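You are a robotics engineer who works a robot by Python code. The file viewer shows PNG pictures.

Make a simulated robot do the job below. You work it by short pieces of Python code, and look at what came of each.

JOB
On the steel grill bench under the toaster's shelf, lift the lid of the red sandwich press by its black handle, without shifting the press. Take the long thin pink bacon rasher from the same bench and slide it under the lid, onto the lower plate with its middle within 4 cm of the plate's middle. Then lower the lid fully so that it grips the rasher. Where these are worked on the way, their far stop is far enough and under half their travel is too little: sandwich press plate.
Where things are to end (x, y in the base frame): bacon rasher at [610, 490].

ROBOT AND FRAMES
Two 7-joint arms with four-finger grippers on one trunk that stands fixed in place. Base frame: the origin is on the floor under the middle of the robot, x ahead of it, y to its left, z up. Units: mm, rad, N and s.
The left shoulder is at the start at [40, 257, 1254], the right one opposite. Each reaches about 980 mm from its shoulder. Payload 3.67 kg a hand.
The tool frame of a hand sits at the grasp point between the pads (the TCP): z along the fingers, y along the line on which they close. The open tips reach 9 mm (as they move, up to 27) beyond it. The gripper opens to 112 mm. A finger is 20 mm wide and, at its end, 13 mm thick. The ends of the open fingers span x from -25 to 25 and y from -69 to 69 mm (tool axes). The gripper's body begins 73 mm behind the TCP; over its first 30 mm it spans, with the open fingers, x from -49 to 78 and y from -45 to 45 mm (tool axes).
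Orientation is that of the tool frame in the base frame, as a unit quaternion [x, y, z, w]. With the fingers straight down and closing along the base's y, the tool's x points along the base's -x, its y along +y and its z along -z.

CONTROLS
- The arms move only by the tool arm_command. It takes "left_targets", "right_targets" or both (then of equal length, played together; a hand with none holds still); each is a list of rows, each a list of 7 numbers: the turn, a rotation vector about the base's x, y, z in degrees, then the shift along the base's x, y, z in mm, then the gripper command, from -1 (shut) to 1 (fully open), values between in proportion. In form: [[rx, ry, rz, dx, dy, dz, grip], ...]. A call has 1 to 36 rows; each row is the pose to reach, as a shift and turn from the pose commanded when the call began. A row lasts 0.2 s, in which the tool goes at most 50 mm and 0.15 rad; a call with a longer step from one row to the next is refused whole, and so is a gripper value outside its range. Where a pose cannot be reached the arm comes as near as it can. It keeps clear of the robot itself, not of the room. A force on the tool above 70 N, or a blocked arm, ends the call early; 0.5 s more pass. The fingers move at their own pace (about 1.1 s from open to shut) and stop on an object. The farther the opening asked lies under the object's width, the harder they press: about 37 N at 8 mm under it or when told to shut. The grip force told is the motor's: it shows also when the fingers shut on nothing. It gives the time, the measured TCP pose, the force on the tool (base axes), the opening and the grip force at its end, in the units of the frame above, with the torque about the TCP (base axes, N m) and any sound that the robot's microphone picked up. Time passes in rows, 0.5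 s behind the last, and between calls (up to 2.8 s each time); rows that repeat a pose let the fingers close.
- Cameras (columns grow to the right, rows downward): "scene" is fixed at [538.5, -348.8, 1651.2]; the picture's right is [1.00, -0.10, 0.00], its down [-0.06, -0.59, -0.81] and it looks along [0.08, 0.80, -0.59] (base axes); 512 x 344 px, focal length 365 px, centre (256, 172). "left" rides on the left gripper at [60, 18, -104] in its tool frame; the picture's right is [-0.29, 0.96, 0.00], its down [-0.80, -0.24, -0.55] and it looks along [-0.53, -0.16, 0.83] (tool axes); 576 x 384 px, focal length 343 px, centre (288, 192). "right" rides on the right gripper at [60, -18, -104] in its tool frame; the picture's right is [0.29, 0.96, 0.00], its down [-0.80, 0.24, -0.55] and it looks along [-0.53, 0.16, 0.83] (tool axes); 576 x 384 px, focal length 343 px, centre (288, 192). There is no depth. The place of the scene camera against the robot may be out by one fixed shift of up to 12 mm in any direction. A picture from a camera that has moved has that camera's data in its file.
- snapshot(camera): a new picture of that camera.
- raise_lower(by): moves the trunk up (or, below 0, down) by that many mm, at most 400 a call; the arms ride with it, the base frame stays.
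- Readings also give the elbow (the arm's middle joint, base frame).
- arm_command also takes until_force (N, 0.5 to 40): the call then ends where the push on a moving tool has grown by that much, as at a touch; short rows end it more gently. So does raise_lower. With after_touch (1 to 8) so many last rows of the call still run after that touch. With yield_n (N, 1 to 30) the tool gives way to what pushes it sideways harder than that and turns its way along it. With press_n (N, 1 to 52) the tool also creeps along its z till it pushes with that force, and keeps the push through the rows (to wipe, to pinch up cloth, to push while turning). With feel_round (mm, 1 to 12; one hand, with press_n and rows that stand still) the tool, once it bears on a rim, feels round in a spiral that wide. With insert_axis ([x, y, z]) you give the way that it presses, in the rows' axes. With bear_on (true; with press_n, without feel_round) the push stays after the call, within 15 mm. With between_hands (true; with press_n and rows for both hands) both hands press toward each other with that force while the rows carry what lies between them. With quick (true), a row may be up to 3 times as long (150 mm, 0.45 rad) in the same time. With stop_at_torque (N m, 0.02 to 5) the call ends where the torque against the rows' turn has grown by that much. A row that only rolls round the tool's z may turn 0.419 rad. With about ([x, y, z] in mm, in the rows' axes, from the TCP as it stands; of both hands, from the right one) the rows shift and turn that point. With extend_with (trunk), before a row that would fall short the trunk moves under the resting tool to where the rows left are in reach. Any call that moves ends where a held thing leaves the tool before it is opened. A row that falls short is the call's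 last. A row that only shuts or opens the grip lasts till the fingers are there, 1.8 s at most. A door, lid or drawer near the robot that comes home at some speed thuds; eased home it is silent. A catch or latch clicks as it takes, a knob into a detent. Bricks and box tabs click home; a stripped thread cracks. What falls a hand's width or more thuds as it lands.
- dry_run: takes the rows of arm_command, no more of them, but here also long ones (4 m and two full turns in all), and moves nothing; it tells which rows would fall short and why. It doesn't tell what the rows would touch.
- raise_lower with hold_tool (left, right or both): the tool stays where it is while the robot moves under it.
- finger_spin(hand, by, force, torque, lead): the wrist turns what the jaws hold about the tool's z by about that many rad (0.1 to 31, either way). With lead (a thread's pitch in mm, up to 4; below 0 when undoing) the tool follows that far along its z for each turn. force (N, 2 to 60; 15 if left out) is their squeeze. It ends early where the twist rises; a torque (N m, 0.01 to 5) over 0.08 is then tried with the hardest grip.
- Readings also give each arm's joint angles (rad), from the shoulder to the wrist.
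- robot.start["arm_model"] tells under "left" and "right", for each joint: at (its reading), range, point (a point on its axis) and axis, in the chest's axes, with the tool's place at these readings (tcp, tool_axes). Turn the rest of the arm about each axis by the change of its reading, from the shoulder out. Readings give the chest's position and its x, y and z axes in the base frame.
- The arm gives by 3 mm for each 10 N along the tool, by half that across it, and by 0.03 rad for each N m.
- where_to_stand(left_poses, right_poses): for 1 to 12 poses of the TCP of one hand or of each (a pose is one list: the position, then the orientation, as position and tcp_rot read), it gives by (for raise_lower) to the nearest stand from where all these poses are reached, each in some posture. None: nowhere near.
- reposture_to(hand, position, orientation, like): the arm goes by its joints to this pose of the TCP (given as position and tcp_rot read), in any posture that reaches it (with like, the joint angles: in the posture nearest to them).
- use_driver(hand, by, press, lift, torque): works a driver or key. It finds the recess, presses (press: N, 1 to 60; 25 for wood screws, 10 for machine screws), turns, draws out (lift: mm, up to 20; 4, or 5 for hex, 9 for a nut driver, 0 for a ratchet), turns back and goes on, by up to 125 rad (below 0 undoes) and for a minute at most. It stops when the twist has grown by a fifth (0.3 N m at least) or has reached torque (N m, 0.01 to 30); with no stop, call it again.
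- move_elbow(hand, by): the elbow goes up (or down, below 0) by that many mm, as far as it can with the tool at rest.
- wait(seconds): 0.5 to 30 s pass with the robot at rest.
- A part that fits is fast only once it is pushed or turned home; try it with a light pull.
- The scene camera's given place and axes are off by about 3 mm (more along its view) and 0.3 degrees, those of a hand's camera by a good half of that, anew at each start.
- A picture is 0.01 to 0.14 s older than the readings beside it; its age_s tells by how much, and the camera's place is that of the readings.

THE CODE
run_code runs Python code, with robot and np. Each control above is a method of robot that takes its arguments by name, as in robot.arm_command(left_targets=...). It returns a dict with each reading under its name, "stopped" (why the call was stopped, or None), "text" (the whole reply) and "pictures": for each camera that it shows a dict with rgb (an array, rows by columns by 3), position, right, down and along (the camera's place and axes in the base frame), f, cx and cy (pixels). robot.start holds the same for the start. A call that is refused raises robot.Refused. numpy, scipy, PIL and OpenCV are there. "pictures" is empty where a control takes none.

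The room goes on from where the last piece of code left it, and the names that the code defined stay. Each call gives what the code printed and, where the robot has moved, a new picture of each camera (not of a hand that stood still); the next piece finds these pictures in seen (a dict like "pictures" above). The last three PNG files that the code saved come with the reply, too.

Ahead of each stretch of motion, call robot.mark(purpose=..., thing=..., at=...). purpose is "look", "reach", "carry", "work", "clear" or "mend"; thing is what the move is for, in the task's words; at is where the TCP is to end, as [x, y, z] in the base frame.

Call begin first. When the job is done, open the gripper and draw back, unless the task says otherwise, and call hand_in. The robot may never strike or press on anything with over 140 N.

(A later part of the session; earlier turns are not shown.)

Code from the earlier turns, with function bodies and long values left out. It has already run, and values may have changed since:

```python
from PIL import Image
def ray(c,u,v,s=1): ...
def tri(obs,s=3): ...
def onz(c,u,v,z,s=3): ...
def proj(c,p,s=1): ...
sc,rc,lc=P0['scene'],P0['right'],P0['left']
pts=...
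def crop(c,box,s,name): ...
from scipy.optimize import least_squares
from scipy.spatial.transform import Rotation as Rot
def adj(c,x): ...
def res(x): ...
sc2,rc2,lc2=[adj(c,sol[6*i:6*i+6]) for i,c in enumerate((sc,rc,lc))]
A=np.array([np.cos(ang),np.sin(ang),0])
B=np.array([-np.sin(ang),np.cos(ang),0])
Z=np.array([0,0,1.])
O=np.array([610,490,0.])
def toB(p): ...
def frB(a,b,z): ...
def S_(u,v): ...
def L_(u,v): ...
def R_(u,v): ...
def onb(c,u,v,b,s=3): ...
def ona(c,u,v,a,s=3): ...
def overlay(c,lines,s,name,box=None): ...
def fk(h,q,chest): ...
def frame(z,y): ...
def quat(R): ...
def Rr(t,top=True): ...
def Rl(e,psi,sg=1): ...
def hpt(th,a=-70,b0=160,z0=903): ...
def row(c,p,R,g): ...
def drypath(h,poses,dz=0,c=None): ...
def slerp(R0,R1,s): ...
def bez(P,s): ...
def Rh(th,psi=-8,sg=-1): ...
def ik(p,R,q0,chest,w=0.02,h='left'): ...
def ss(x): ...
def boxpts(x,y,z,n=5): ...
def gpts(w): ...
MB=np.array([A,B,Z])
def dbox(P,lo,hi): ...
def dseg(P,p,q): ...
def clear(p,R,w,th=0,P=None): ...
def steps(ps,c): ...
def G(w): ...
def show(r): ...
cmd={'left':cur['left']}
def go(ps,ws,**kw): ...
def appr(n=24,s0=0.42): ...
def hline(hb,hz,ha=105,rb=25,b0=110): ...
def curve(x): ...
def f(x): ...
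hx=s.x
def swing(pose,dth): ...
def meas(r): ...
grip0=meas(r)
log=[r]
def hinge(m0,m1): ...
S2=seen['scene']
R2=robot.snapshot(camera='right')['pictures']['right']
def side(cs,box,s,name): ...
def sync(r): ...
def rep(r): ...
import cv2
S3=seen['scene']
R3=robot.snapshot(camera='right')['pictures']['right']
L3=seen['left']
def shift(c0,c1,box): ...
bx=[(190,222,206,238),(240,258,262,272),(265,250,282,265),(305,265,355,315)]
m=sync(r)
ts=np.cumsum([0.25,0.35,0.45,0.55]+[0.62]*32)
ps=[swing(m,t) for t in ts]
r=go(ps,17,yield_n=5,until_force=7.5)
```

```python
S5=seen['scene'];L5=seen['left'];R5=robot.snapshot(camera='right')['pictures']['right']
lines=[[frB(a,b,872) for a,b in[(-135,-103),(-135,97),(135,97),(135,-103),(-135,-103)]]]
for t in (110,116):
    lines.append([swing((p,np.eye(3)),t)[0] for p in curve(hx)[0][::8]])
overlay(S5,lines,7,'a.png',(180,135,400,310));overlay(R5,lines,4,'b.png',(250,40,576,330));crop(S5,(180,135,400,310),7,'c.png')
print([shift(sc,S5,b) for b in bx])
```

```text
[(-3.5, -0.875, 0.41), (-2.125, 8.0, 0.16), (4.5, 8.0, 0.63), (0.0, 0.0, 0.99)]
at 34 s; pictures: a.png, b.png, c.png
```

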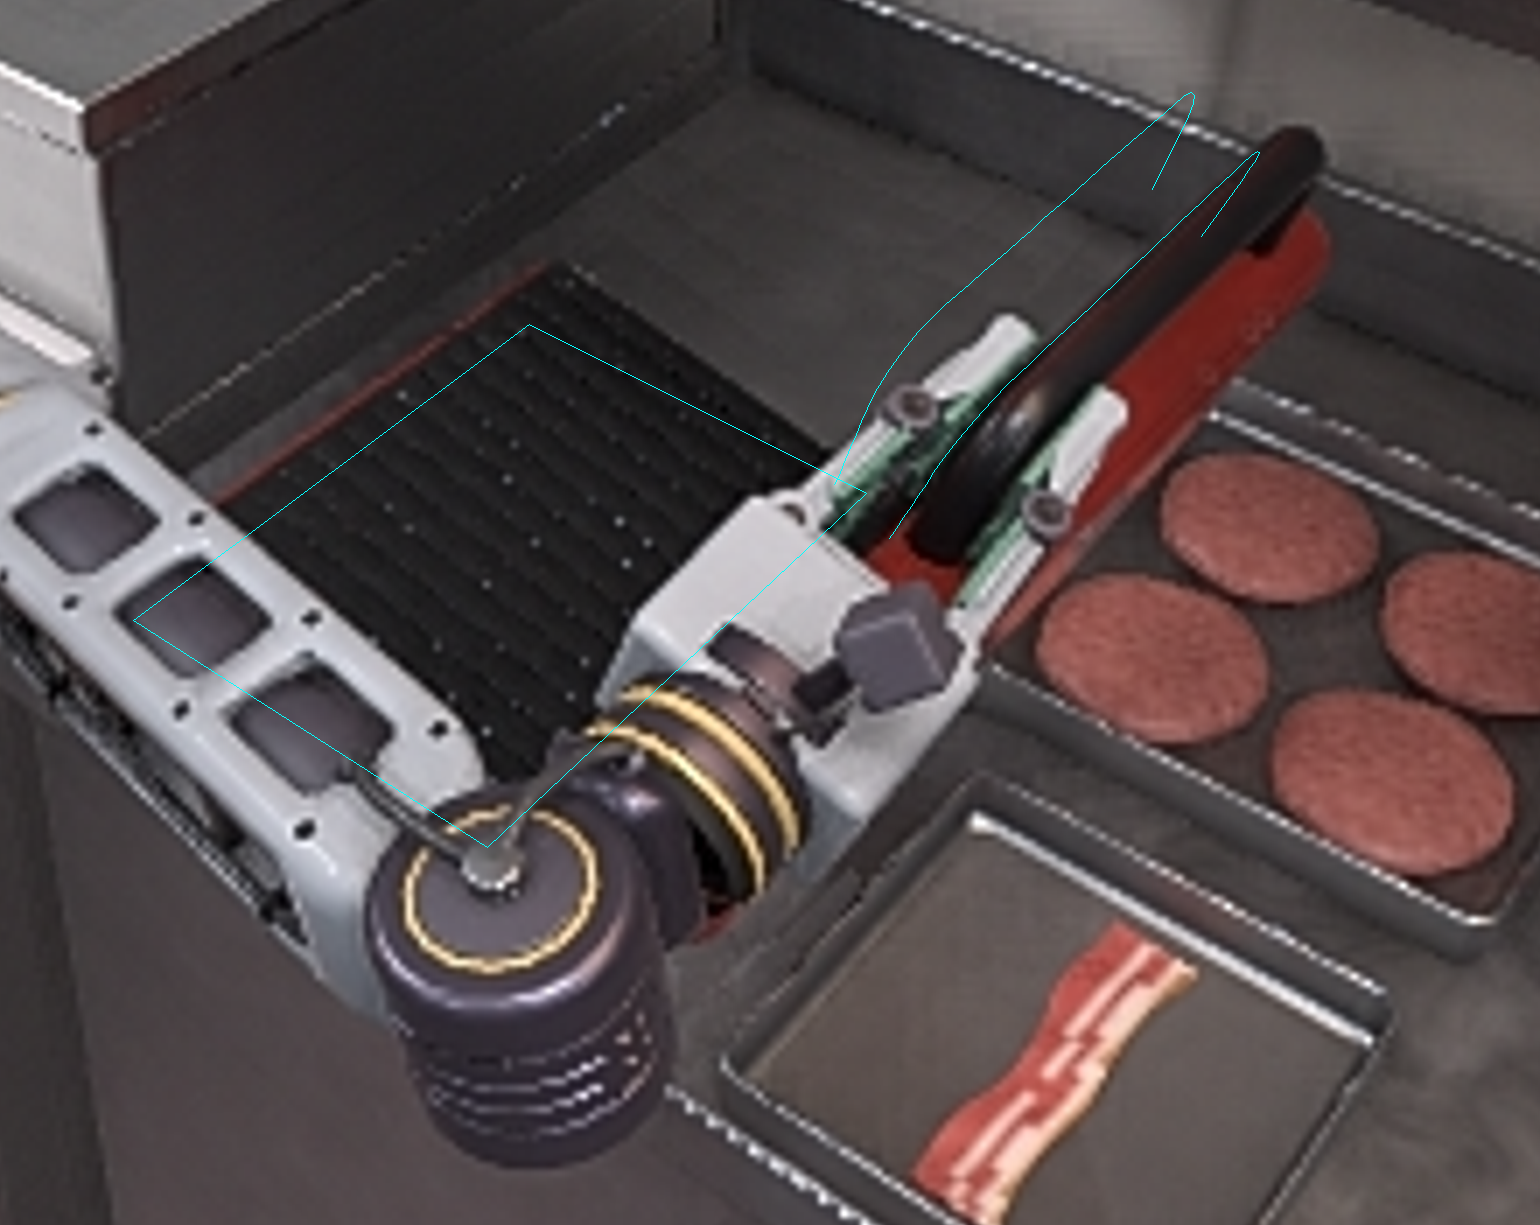

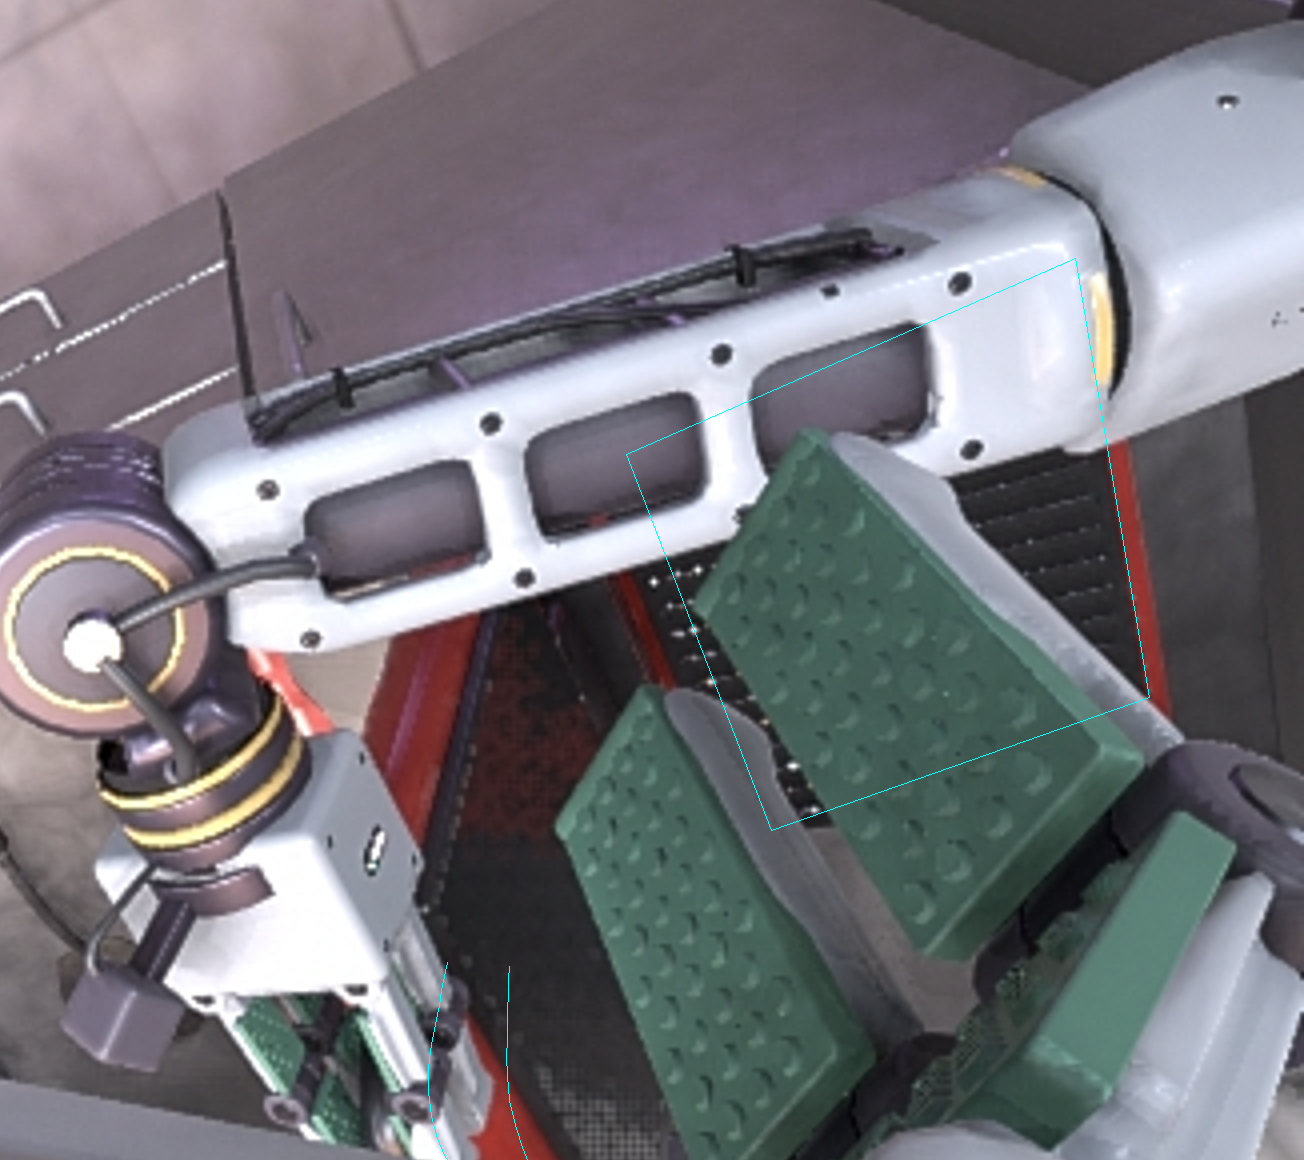

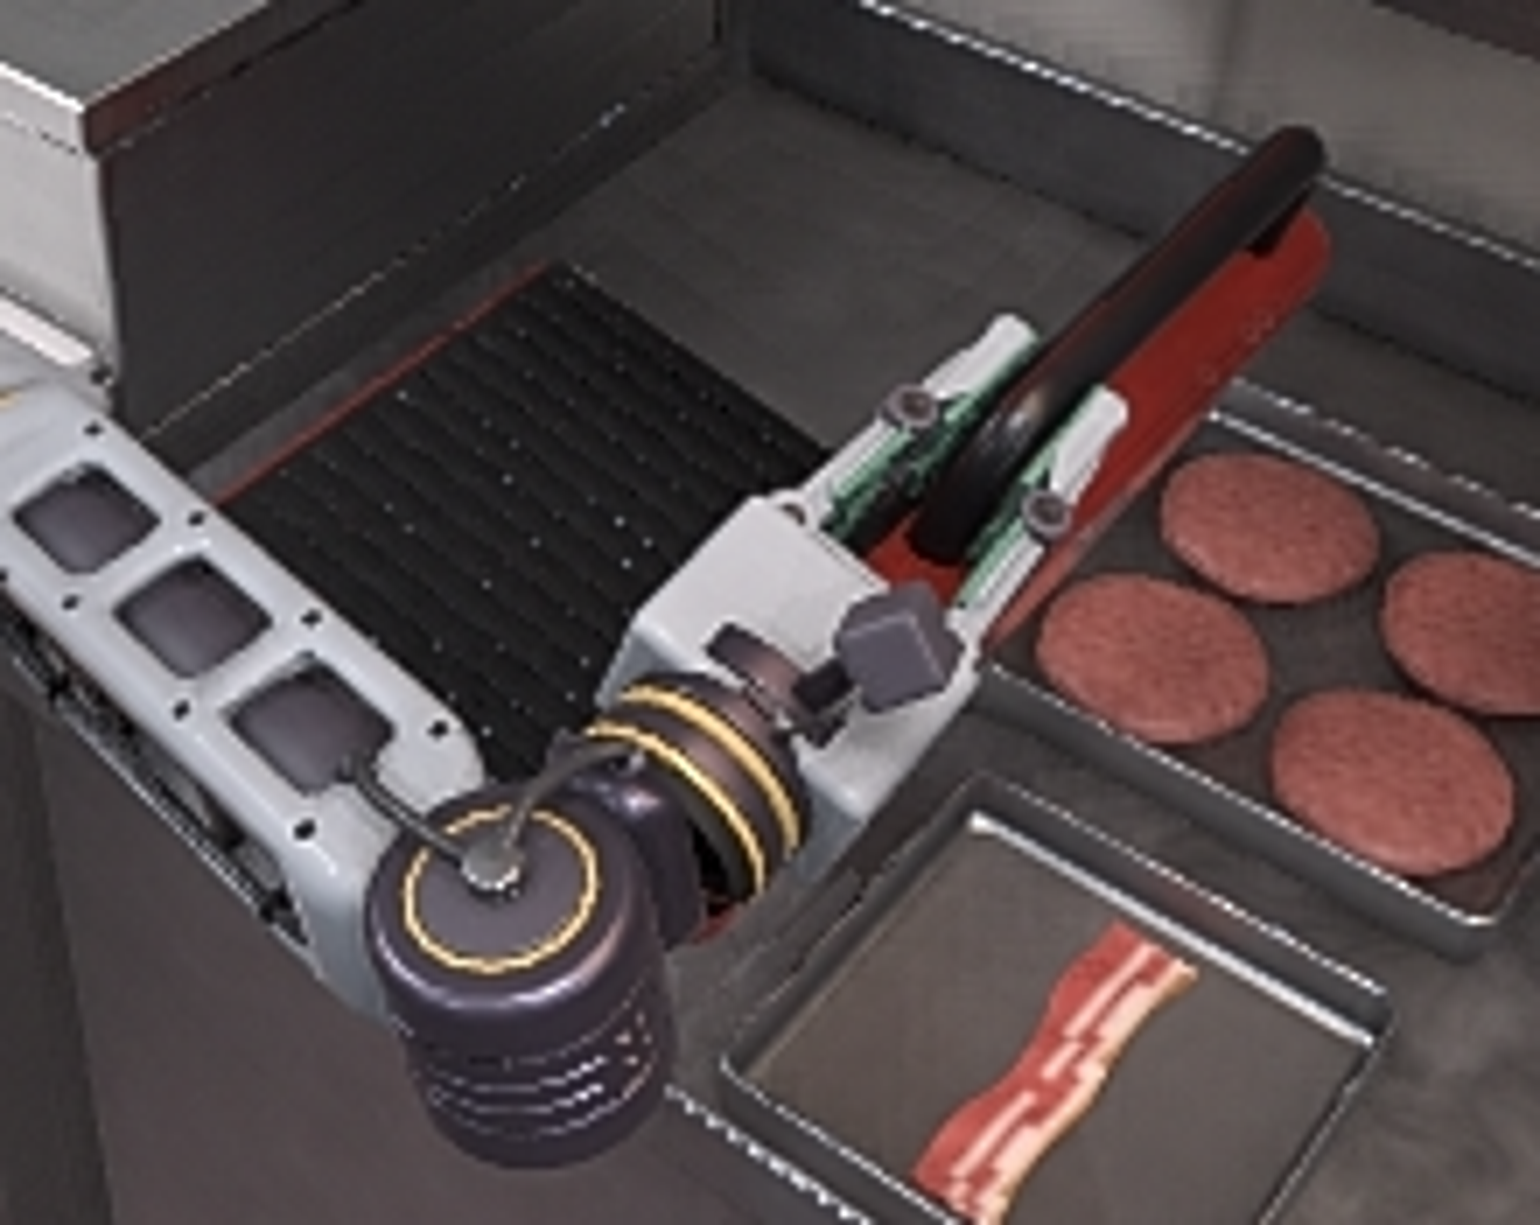

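```python
R5c=dict(R5)
def ptline(c,p,q,u,v):
    a=proj(c,p);b=proj(c,q);d=(b-a)/np.linalg.norm(b-a);w=np.array([u,v])-a;return d[0]*w[1]-d[1]*w[0]
def tipP(a,b,z,x,pv=-100):
    ph=np.radians(x[0]);db=b-pv;dz=z-820
    return frB(a+x[2],pv+x[1]+db*np.cos(ph)-dz*np.sin(ph),820+db*np.sin(ph)+dz*np.cos(ph))
def f(x):
    fl,nl,fr,nr=[tipP(a,b,873,x) for a,b in[(135,97),(-135,97),(135,-103),(-135,-103)]]
    s=lambda u,v:(180+u/7,135+v/7);rr=lambda u,v:(250+u/4,40+v/4)
    return list(proj(sc2,fl)-s(555,260))+[ptline(sc2,nl,fl,*s(222,510)),ptline(sc2,fl,fr,*s(820,452)),ptline(R5,nl,fl,*rr(1112,445)),ptline(R5,nl,fl,*rr(1148,695)),ptline(R5,nr,fr,*rr(632,575)),ptline(R5,nr,fr,*rr(672,680)),ptline(R5,fl,fr,*rr(830,826))]
s=least_squares(f,[5,0,0]);print(s.x,np.array(s.fun))
for rr_ in log:
    m_=meas(rr_);print(toB(m_[0]),np.degrees((MB@Rot.from_matrix(m_[1]@grip0[1].T).as_rotvec())),MB@np.array(rr_['left_ft_force']),(MB@np.array(rr_['left_ft_torque'])).round(2).tolist(),rr_['left_grip_width'])
side([L3,L5],(200,30,420,330),4,'a.png')
```

```text
[14.2 -3.2 -2.7] [ 0.9 -0.7  0.7  0.5 -2.  -0.3  1.   1.6 -1.2]
[-98.4 149.3 906.8] [0. 0. 0.] [-0.1  0.1 -0.6] [0.02, -0.23, 0.0] 21.6
[ -98.    90.2 1065.3] [35.3  0.5  0.7] [0.3 6.2 1.3] [0.08, 0.02, 0.21] 21.6
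[ -98.5  -13.5 1148.8] [62.6  0.6  0.4] [-0.5  0.6 -4.8] [-0.08, -0.04, -0.13] 21.6
[ -98.5  -24.5 1154.5] [65.1  0.7  0.8] [-0.6  0.4 -0.9] [-0.17, -0.01, -0.01] 21.6
[ -97.9 -173.8 1175.9] [96.1  0.1  1. ] [-0.6 -0.6  2.9] [0.11, -0.06, -0.05] 21.6
[ -98.1 -273.  1141.3] [115.8   1.6   1.9] [-0.1 -3.   1. ] [-0.93, -0.21, 0.32] 22.5
at 34 s; pictures: a.png
```

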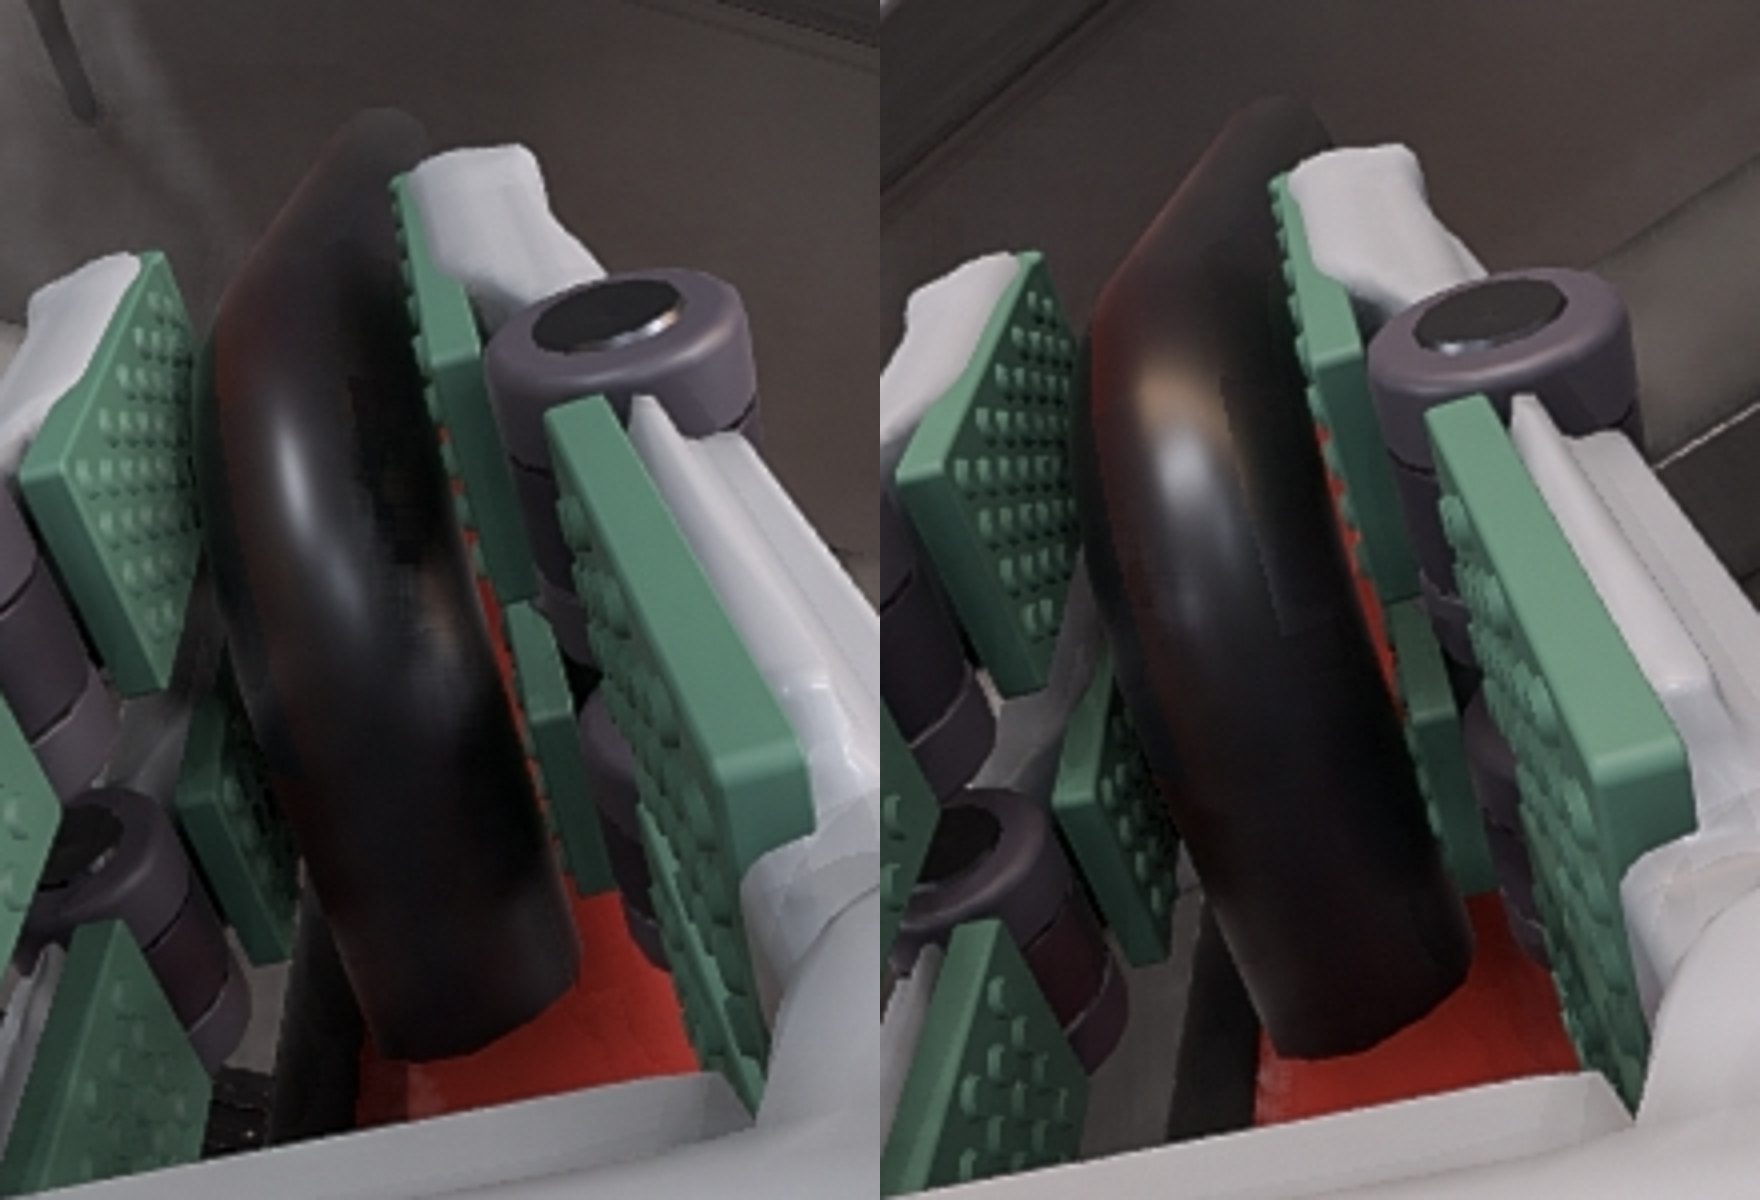

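```python
m96=meas(log[4]);m=meas(r)
c_now=(m[0]-0.15*np.array(r['left_ft_force']),Rot.from_rotvec(-0.03*np.array(r['left_ft_torque'])).as_matrix()@m[1]);cmd['left']=c_now
def about(pose,dth,b,z):
    Q=Rot.from_rotvec(A*np.radians(dth)).as_matrix();h=frB(0,b,z);return (h+Q@(pose[0]-h),Q@pose[1])
flat=swing(m96,4);PH=13.4
top=about(flat,PH,-100,820);print(toB(top[0]),toB(m[0]),np.degrees(MB@Rot.from_matrix(c_now[1]@top[1].T).as_rotvec()))
dp=m[0]-top[0];dR=Rot.from_matrix(c_now[1]@top[1].T).as_rotvec()
phs=[12.9,12,10.7,9.2,7.7,6.2,4.9,3.8,2.9,2.2,1.6,1.1,0.7,0.35,0]
ps=[]
for ph in phs:
    p,R=about(flat,ph,-100,820);k=ph/PH
    ps.append((p+dp*k,Rot.from_rotvec(dR*k**2).as_matrix()@R))
ps+=[swing(flat,-t) for t in(0.5,1.0,1.5,2.0,2.0,2.0)]
robot.mark(purpose='mend',thing='sandwich press, tipped back past the lid\'s stop',at=ps[-1][0].round().tolist())
r=go(ps,17,yield_n=4);log.append(r);th=rep(r)
```

```text
[ -97.9 -272.3 1141.1] [ -98.1 -273.  1141.3] [3.9 0.5 1. ]
stopped: None
t: 38.1
left_position: [671.3, 289.5, 1174.9]
left_tcp_rot: [0.61, 0.239, 0.693, -0.3]
left_ft_force: [1.7, -2.2, 0.4]
left_mean force: [1.59, -2.71, -0.25]
left_ft_torque: [-0.2, -0.49, 0.36]
left_grip_width: 21.9
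left_grasp_force: 21.9
left_joint angles: [0.929, 0.693, -1.094, 1.878, -0.641, -1.778, -1.806]
left_elbow: [279.8, 458.7, 1095.4]
right_position: [427.9, 41.9, 1346.2]
right_tcp_rot: [0.0, 1.0, -0.001, -0.001]
right_ft_force: [-0.4, 0.2, -0.1]
right_mean force: [-0.26, -0.15, -0.43]
right_ft_torque: [-0.01, -0.02, 0.06]
right_grip_width: 111.9
right_grasp_force: 0.0
right_joint angles: [2.012, 0.267, -1.283, 1.571, -1.115, 1.944, -1.688]
right_elbow: [352.3, -318.8, 1412.2]
left joints allow a turn about the tool's z of: [2.094, -5.236]
trunk travel left (down, up): [-377.0, 137.0]
chest position: [6.4, 0.9, 1254.8]
chest axes: [[1.0, 0.0, -0.005], [0.0, 1.0, -0.0006], [0.005, 0.0006, 1.0]]
TCP bench [ -98.4 -185.1 1174.9] F bench [-0.4 -2.8  0.4] elbow [-255.6  211.4 1095.4]
lid angle 98.1 hinge [-134.2  895.8] radius 283.8 Frad 0.3 Ftan 3.0 Fa -0.8 T [-0.49, -0.21, 0.36]
at 38 s; pictures: scene, left
```

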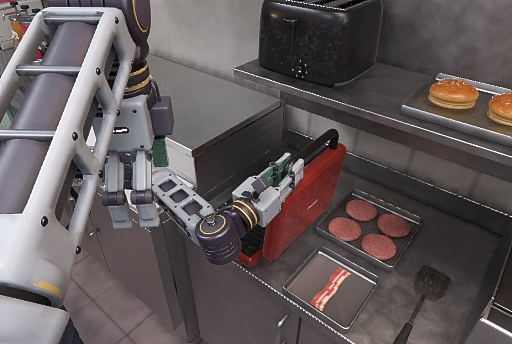

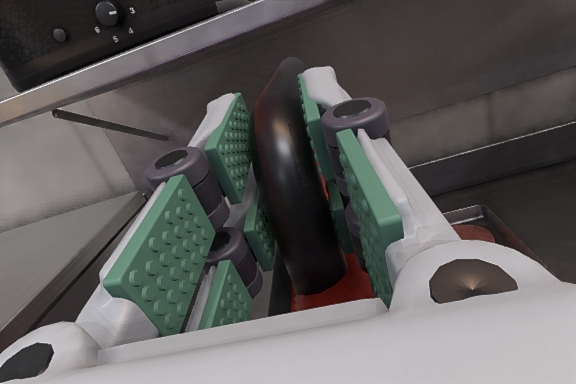

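```python
S6=seen['scene'];L6=seen['left'];R6=robot.snapshot(camera='right')['pictures']['right']
side([S2,S6],(220,195,310,280),9,'a.png');side([R2,R6],(370,60,576,280),4,'b.png')
print([shift(S2,S6,b) for b in [(240,260,260,272),(264,256,280,266)]])
```

```text
[(0.0, 0.0, 0.99), (-4.375, 5.875, 0.72)]
at 38 s; pictures: a.png, b.png
```

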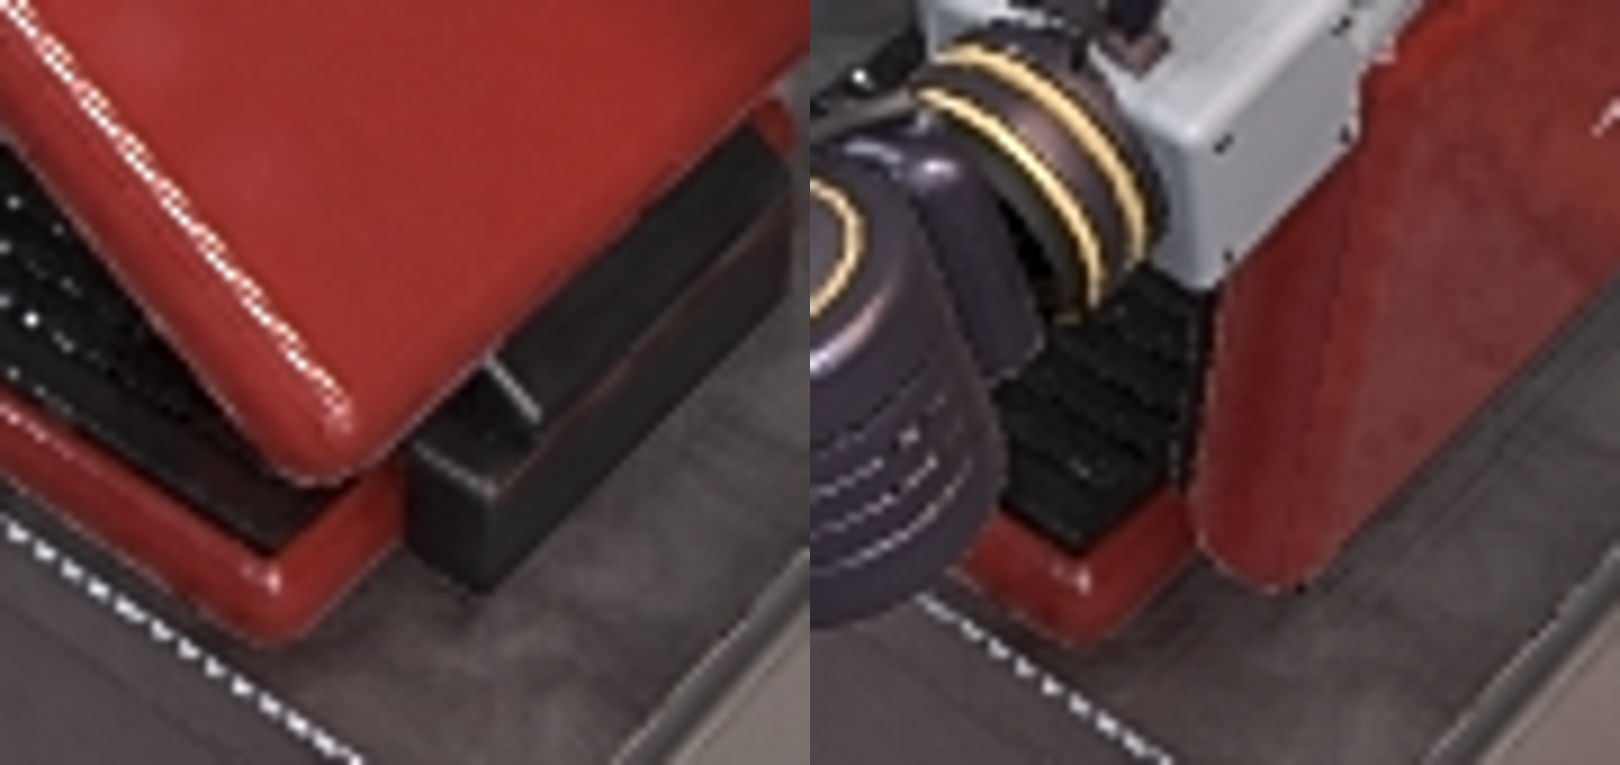

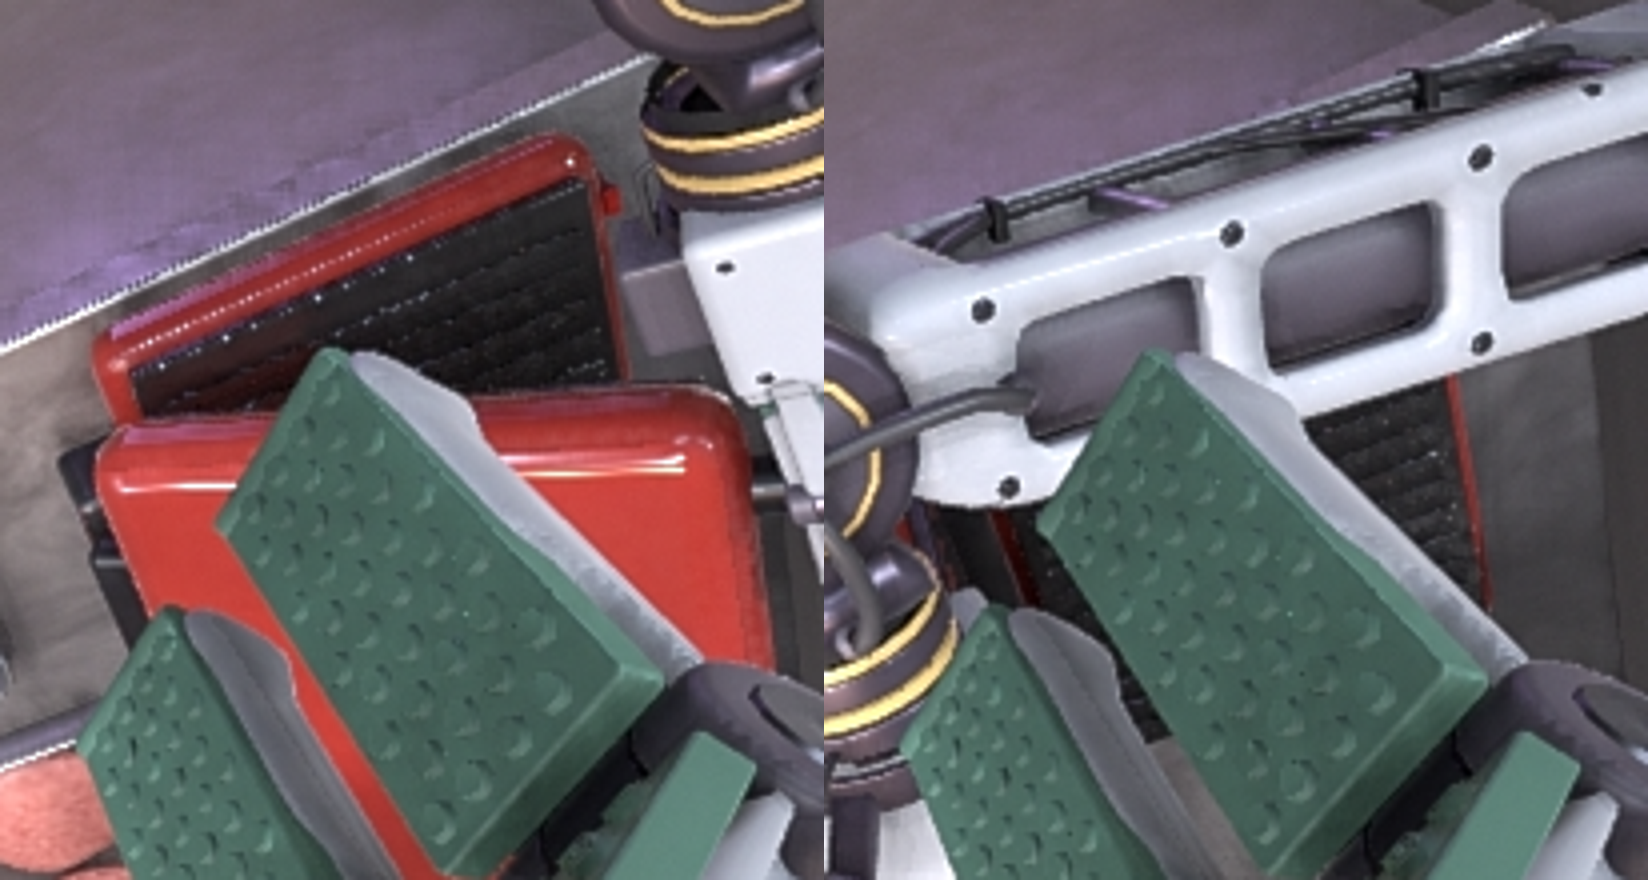

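```python
HB,HZ=-132.5,895
m=meas(r);rel=m
cmd['left']=(m[0]-0.15*np.array(r['left_mean force']),Rot.from_rotvec(-0.03*np.array(r['left_ft_torque'])).as_matrix()@m[1])
c0=cmd['left'];T=40;Rb=Rr(T,True)
back=c0[0]-72*c0[1][:,2]
ps=[c0,c0]+[(c0[0]-d*c0[1][:,2],c0[1]) for d in(10,32,58)]
over=frB(-92,-320,935);p1=ps[-1][0]
n=13
for i in range(1,n+1):
    s=i/n;u=1-(1-s)**1.35
    ps.append((bez([p1,frB(-235,-185,1150),frB(-215,-345,1080),over],u),slerp(c0[1],Rb,ss(s)*0.5+0.5*s)))
ws=[45,56]+[58]*(len(ps)-2)
print(steps(ps,c0).max(0).round(3).tolist())
cl=[clear(p,R,w,100) for (p,R),w in zip(ps,ws)];print([round(c['lid']) for c in cl],[round(c['handle']) for c in cl])
ext=[(frB(-60,-320,858),Rb)]
print(drypath('left',ps+ext,c=c0))
q=np.array(r['left_joint angles']);ch=np.array(r['chest position'])
for p,R in ps+ext:
    q,e=ik(p,R,q,ch);P=fk('left',q,ch)[2]
    fa=np.array([P[3]+(P[5]-P[3])*t for t in np.linspace(0,1,30)])
    print(q.round(2).tolist(),toB(P[3]),toB(P[5]),round(clear(None,None,0,100,fa)['lid']))
```

```text
[30.036, 0.097]
[7, 8, 7, 8, 7, 1, 16, 26, 27, 21, 27, 44, 52, 60, 67, 69, 69, 66] [5, 10, 11, 11, 22, 37, 48, 55, 56, 61, 71, 88, 104, 113, 112, 112, 108, 103]
every row is in reach
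[0.93, 0.7, -1.09, 1.88, -0.62, -1.76, -1.81] [-254.2  211.6 1095. ] [-317.8 -181.  1145.1] 165
[0.93, 0.7, -1.09, 1.88, -0.62, -1.76, -1.81] [-254.2  211.6 1095. ] [-317.8 -181.  1145.1] 165
[0.92, 0.69, -1.1, 1.89, -0.63, -1.78, -1.82] [-255.4  210.2 1093. ] [-327.7 -180.9 1143.8] 173
[0.91, 0.68, -1.12, 1.93, -0.66, -1.83, -1.83] [-258.1  206.3 1088.6] [-349.5 -180.5 1140.8] 192
[0.9, 0.66, -1.14, 1.96, -0.69, -1.88, -1.85] [-261.7  200.5 1083.2] [-375.2 -180.1 1137.3] 212
[0.9, 0.61, -1.14, 1.98, -0.67, -1.93, -1.87] [-267.4  188.1 1076.2] [-397.6 -185.5 1140.8] 226
[0.89, 0.56, -1.13, 1.96, -0.65, -1.97, -1.88] [-275.3  170.5 1068.8] [-413.  -198.3 1144.5] 233
[0.88, 0.49, -1.12, 1.92, -0.61, -1.99, -1.87] [-285.1  151.1 1061.6] [-421.3 -215.9 1148. ] 235
[0.88, 0.43, -1.09, 1.85, -0.56, -1.98, -1.86] [-296.1  132.3 1055.2] [-422.5 -235.9 1150.9] 233
[0.87, 0.36, -1.05, 1.78, -0.5, -1.97, -1.85] [-307.2  115.4 1049.9] [-416.7 -256.3 1152.7] 229
[0.86, 0.31, -1.01, 1.7, -0.43, -1.94, -1.83] [-317.6  101.  1046. ] [-404.4 -275.5 1152.9] 223
[0.86, 0.27, -0.96, 1.61, -0.37, -1.89, -1.82] [-326.4   89.3 1043.5] [-386.3 -292.3 1151. ] 215
[0.86, 0.23, -0.91, 1.53, -0.3, -1.84, -1.81] [-333.1   80.2 1042.4] [-363.3 -305.7 1146.8] 204
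[0.85, 0.21, -0.86, 1.44, -0.23, -1.79, -1.81] [-337.6   73.5 1042.5] [-336.7 -315.2 1140.3] 190
[0.86, 0.19, -0.82, 1.36, -0.17, -1.73, -1.82] [-340.1   69.  1043.4] [-308.1 -320.8 1131.6] 169
[0.86, 0.18, -0.78, 1.28, -0.12, -1.67, -1.83] [-340.8   66.  1045. ] [-279.6 -322.7 1121.5] 148
[0.87, 0.17, -0.75, 1.21, -0.07, -1.62, -1.85] [-340.3   64.2 1046.9] [-253.5 -321.8 1111.2] 128
[0.87, 0.17, -0.72, 1.16, -0.04, -1.59, -1.87] [-339.5   62.9 1048.9] [-234.3 -319.9 1104.7] 113
[0.87, 0.14, -0.74, 0.91, -0.05, -1.38, -1.83] [-347.9   53.  1048.3] [-202.3 -319.9 1027.7] 95
at 38 s; pictures: scene
```

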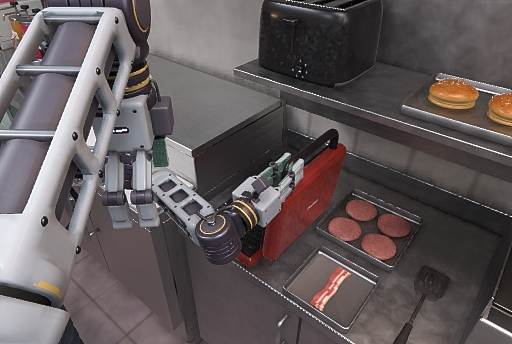

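```python
ps=[c0,c0]+[(c0[0]-d*A+Z*min(3,d/10),c0[1]) for d in(10,34,62)]
p1=ps[-1][0];n=13
for i in range(1,n+1):
    s=i/n;u=1-(1-s)**1.35
    ps.append((bez([p1,frB(-255,-188,1180),frB(-205,-345,1090),over],u),slerp(c0[1],Rb,ss(s)*0.5+0.5*s)))
ws=[45,56]+[58]*(len(ps)-2)
st=steps(ps,c0).max(0);print(st.round(3).tolist())
cl=[clear(p,R,w,100) for (p,R),w in zip(ps,ws)];print([round(c['lid']) for c in cl],[round(c['handle']) for c in cl])
txt=drypath('left',ps+ext,c=c0);print(txt)
if txt.startswith('every') and min(c['lid'] for c in cl)>=6:
    robot.mark(purpose='reach',thing='bacon rasher',at=over.round().tolist())
    r=go(ps,ws)
```

```text
[32.498, 0.097]
[7, 8, 9, 14, 17, 18, 27, 35, 36, 29, 27, 43, 51, 59, 66, 68, 69, 66] [5, 10, 11, 11, 24, 45, 57, 63, 63, 64, 69, 82, 99, 111, 109, 110, 108, 103]
every row is in reach
stopped: None
t: 43.5
left_position: [772.7, 198.4, 933.5]
left_tcp_rot: [0.868, 0.358, 0.318, -0.134]
left_ft_force: [-0.4, -0.6, -0.9]
left_ft_torque: [-0.02, -0.01, -0.01]
left_grip_width: 58.2
left_grasp_force: 0.1
left_joint angles: [0.744, -0.037, -0.374, 1.168, -0.405, -1.552, -2.079]
left_elbow: [299.7, 232.6, 1018.2]
right_position: [427.8, 41.5, 1346.2]
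right_tcp_rot: [0.0, 1.0, -0.001, -0.001]
right_ft_force: [0.2, -0.7, -0.6]
right_ft_torque: [0.02, -0.02, -0.01]
right_grip_width: 111.9
right_grasp_force: 0.0
right_joint angles: [2.012, 0.267, -1.283, 1.573, -1.115, 1.944, -1.686]
right_elbow: [348.7, -318.4, 1412.1]
left joints allow a turn about the tool's z of: [1.396, -1.745]
trunk travel left (down, up): [-376.0, 137.0]
chest position: [6.7, 0.6, 1254.9]
chest axes: [[1.0, 0.0, -0.0052], [0.0, 1.0, -0.0004], [0.0052, 0.0004, 1.0]]
TCP bench [ -91.1 -321.2  933.5] F bench [-0.7 -0.1 -0.9] elbow [-401.4   37.4 1018.2]
at 43 s; pictures: scene, left
```

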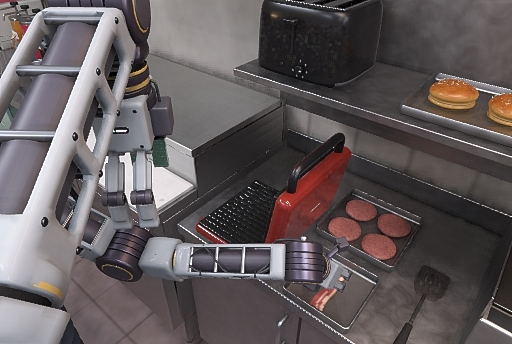

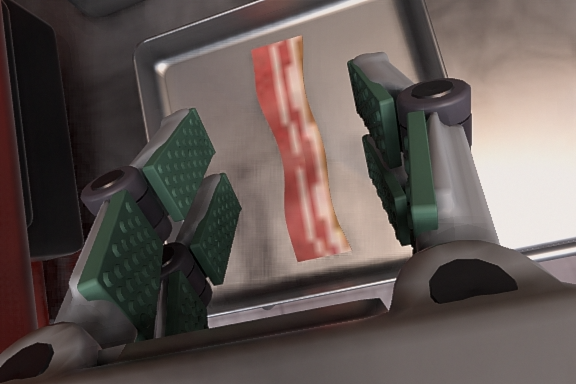

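```python
L7=seen['left'];S7=seen['scene'];print(toB(L7['position']))
crop(L7,(200,20,400,290),5,'a.png')
cor={'far L':(252,48),'far R':(302,36),'near L':(297,261.5),'near R':(351.5,251)}
for k,(u,v) in cor.items():
    o=[(L7,u*3,v*3)]+[({id(sc):sc2,id(rc):rc2,id(lc):lc2}[id(c)],a,b) for c,a,b in pts['bacon '+k]]
    p,e=tri(o);print(k,toB(p),e,toB(onz(L7,u,v,826,1)))
def ortho(c,z,a0,a1,b0,b1,s):
    bb,aa=np.meshgrid(np.arange(b1,b0,-1/s),np.arange(a1,a0,-1/s))
    P=O+aa[...,None]*A+bb[...,None]*B+z*Z-c['position'];d=P@c['along']
    return cv2.remap(c['rgb'],(c['cx']+c['f']*(P@c['right'])/d-.5).astype(np.float32),(c['cy']+c['f']*(P@c['down'])/d-.5).astype(np.float32),cv2.INTER_CUBIC)
im=ortho(L7,826,-160,60,-380,-260,5)
for a in range(-160,61,20): cv2.line(im,(0,(60-a)*5),(25,(60-a)*5),(0,255,255),1);cv2.putText(im,str(a),(28,(60-a)*5+4),0,.45,(0,255,255))
for b in range(-380,-259,20): cv2.line(im,((-260-b)*5,0),((-260-b)*5,1100),(0,160,160),1);cv2.putText(im,str(b),((-260-b)*5,15),0,.45,(0,255,255))
Image.fromarray(im).save('b.png')
lines=[[frB(a,b,873) for a,b in[(-135,-103),(-135,97),(135,97),(135,-103),(-135,-103)]],[frB(0,0,880)]]
overlay(dict(sc2,rgb=S7['rgb']),lines,7,'c.png',(180,125,370,280))
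```

```text
[-112.3 -339.  1053. ]
far L [  24.1 -301.2  825.2] [4.0, 1.3, 2.4, 1.2] [  27.2 -298.3  826. ]
far R [  26.3 -337.2  821.7] [2.2, 1.4, 1.1, 0.9] [  23.9 -335.   826. ]
near L [-128.4 -299.   827.4] [2.6, 2.1, 1.9, 1.0] [-127.5 -296.3  826. ]
near R [-128.9 -335.9  825. ] [3.4, 1.9, 1.1, 1.2] [-128.3 -332.6  826. ]
at 43 s; pictures: a.png, b.png, c.png
```

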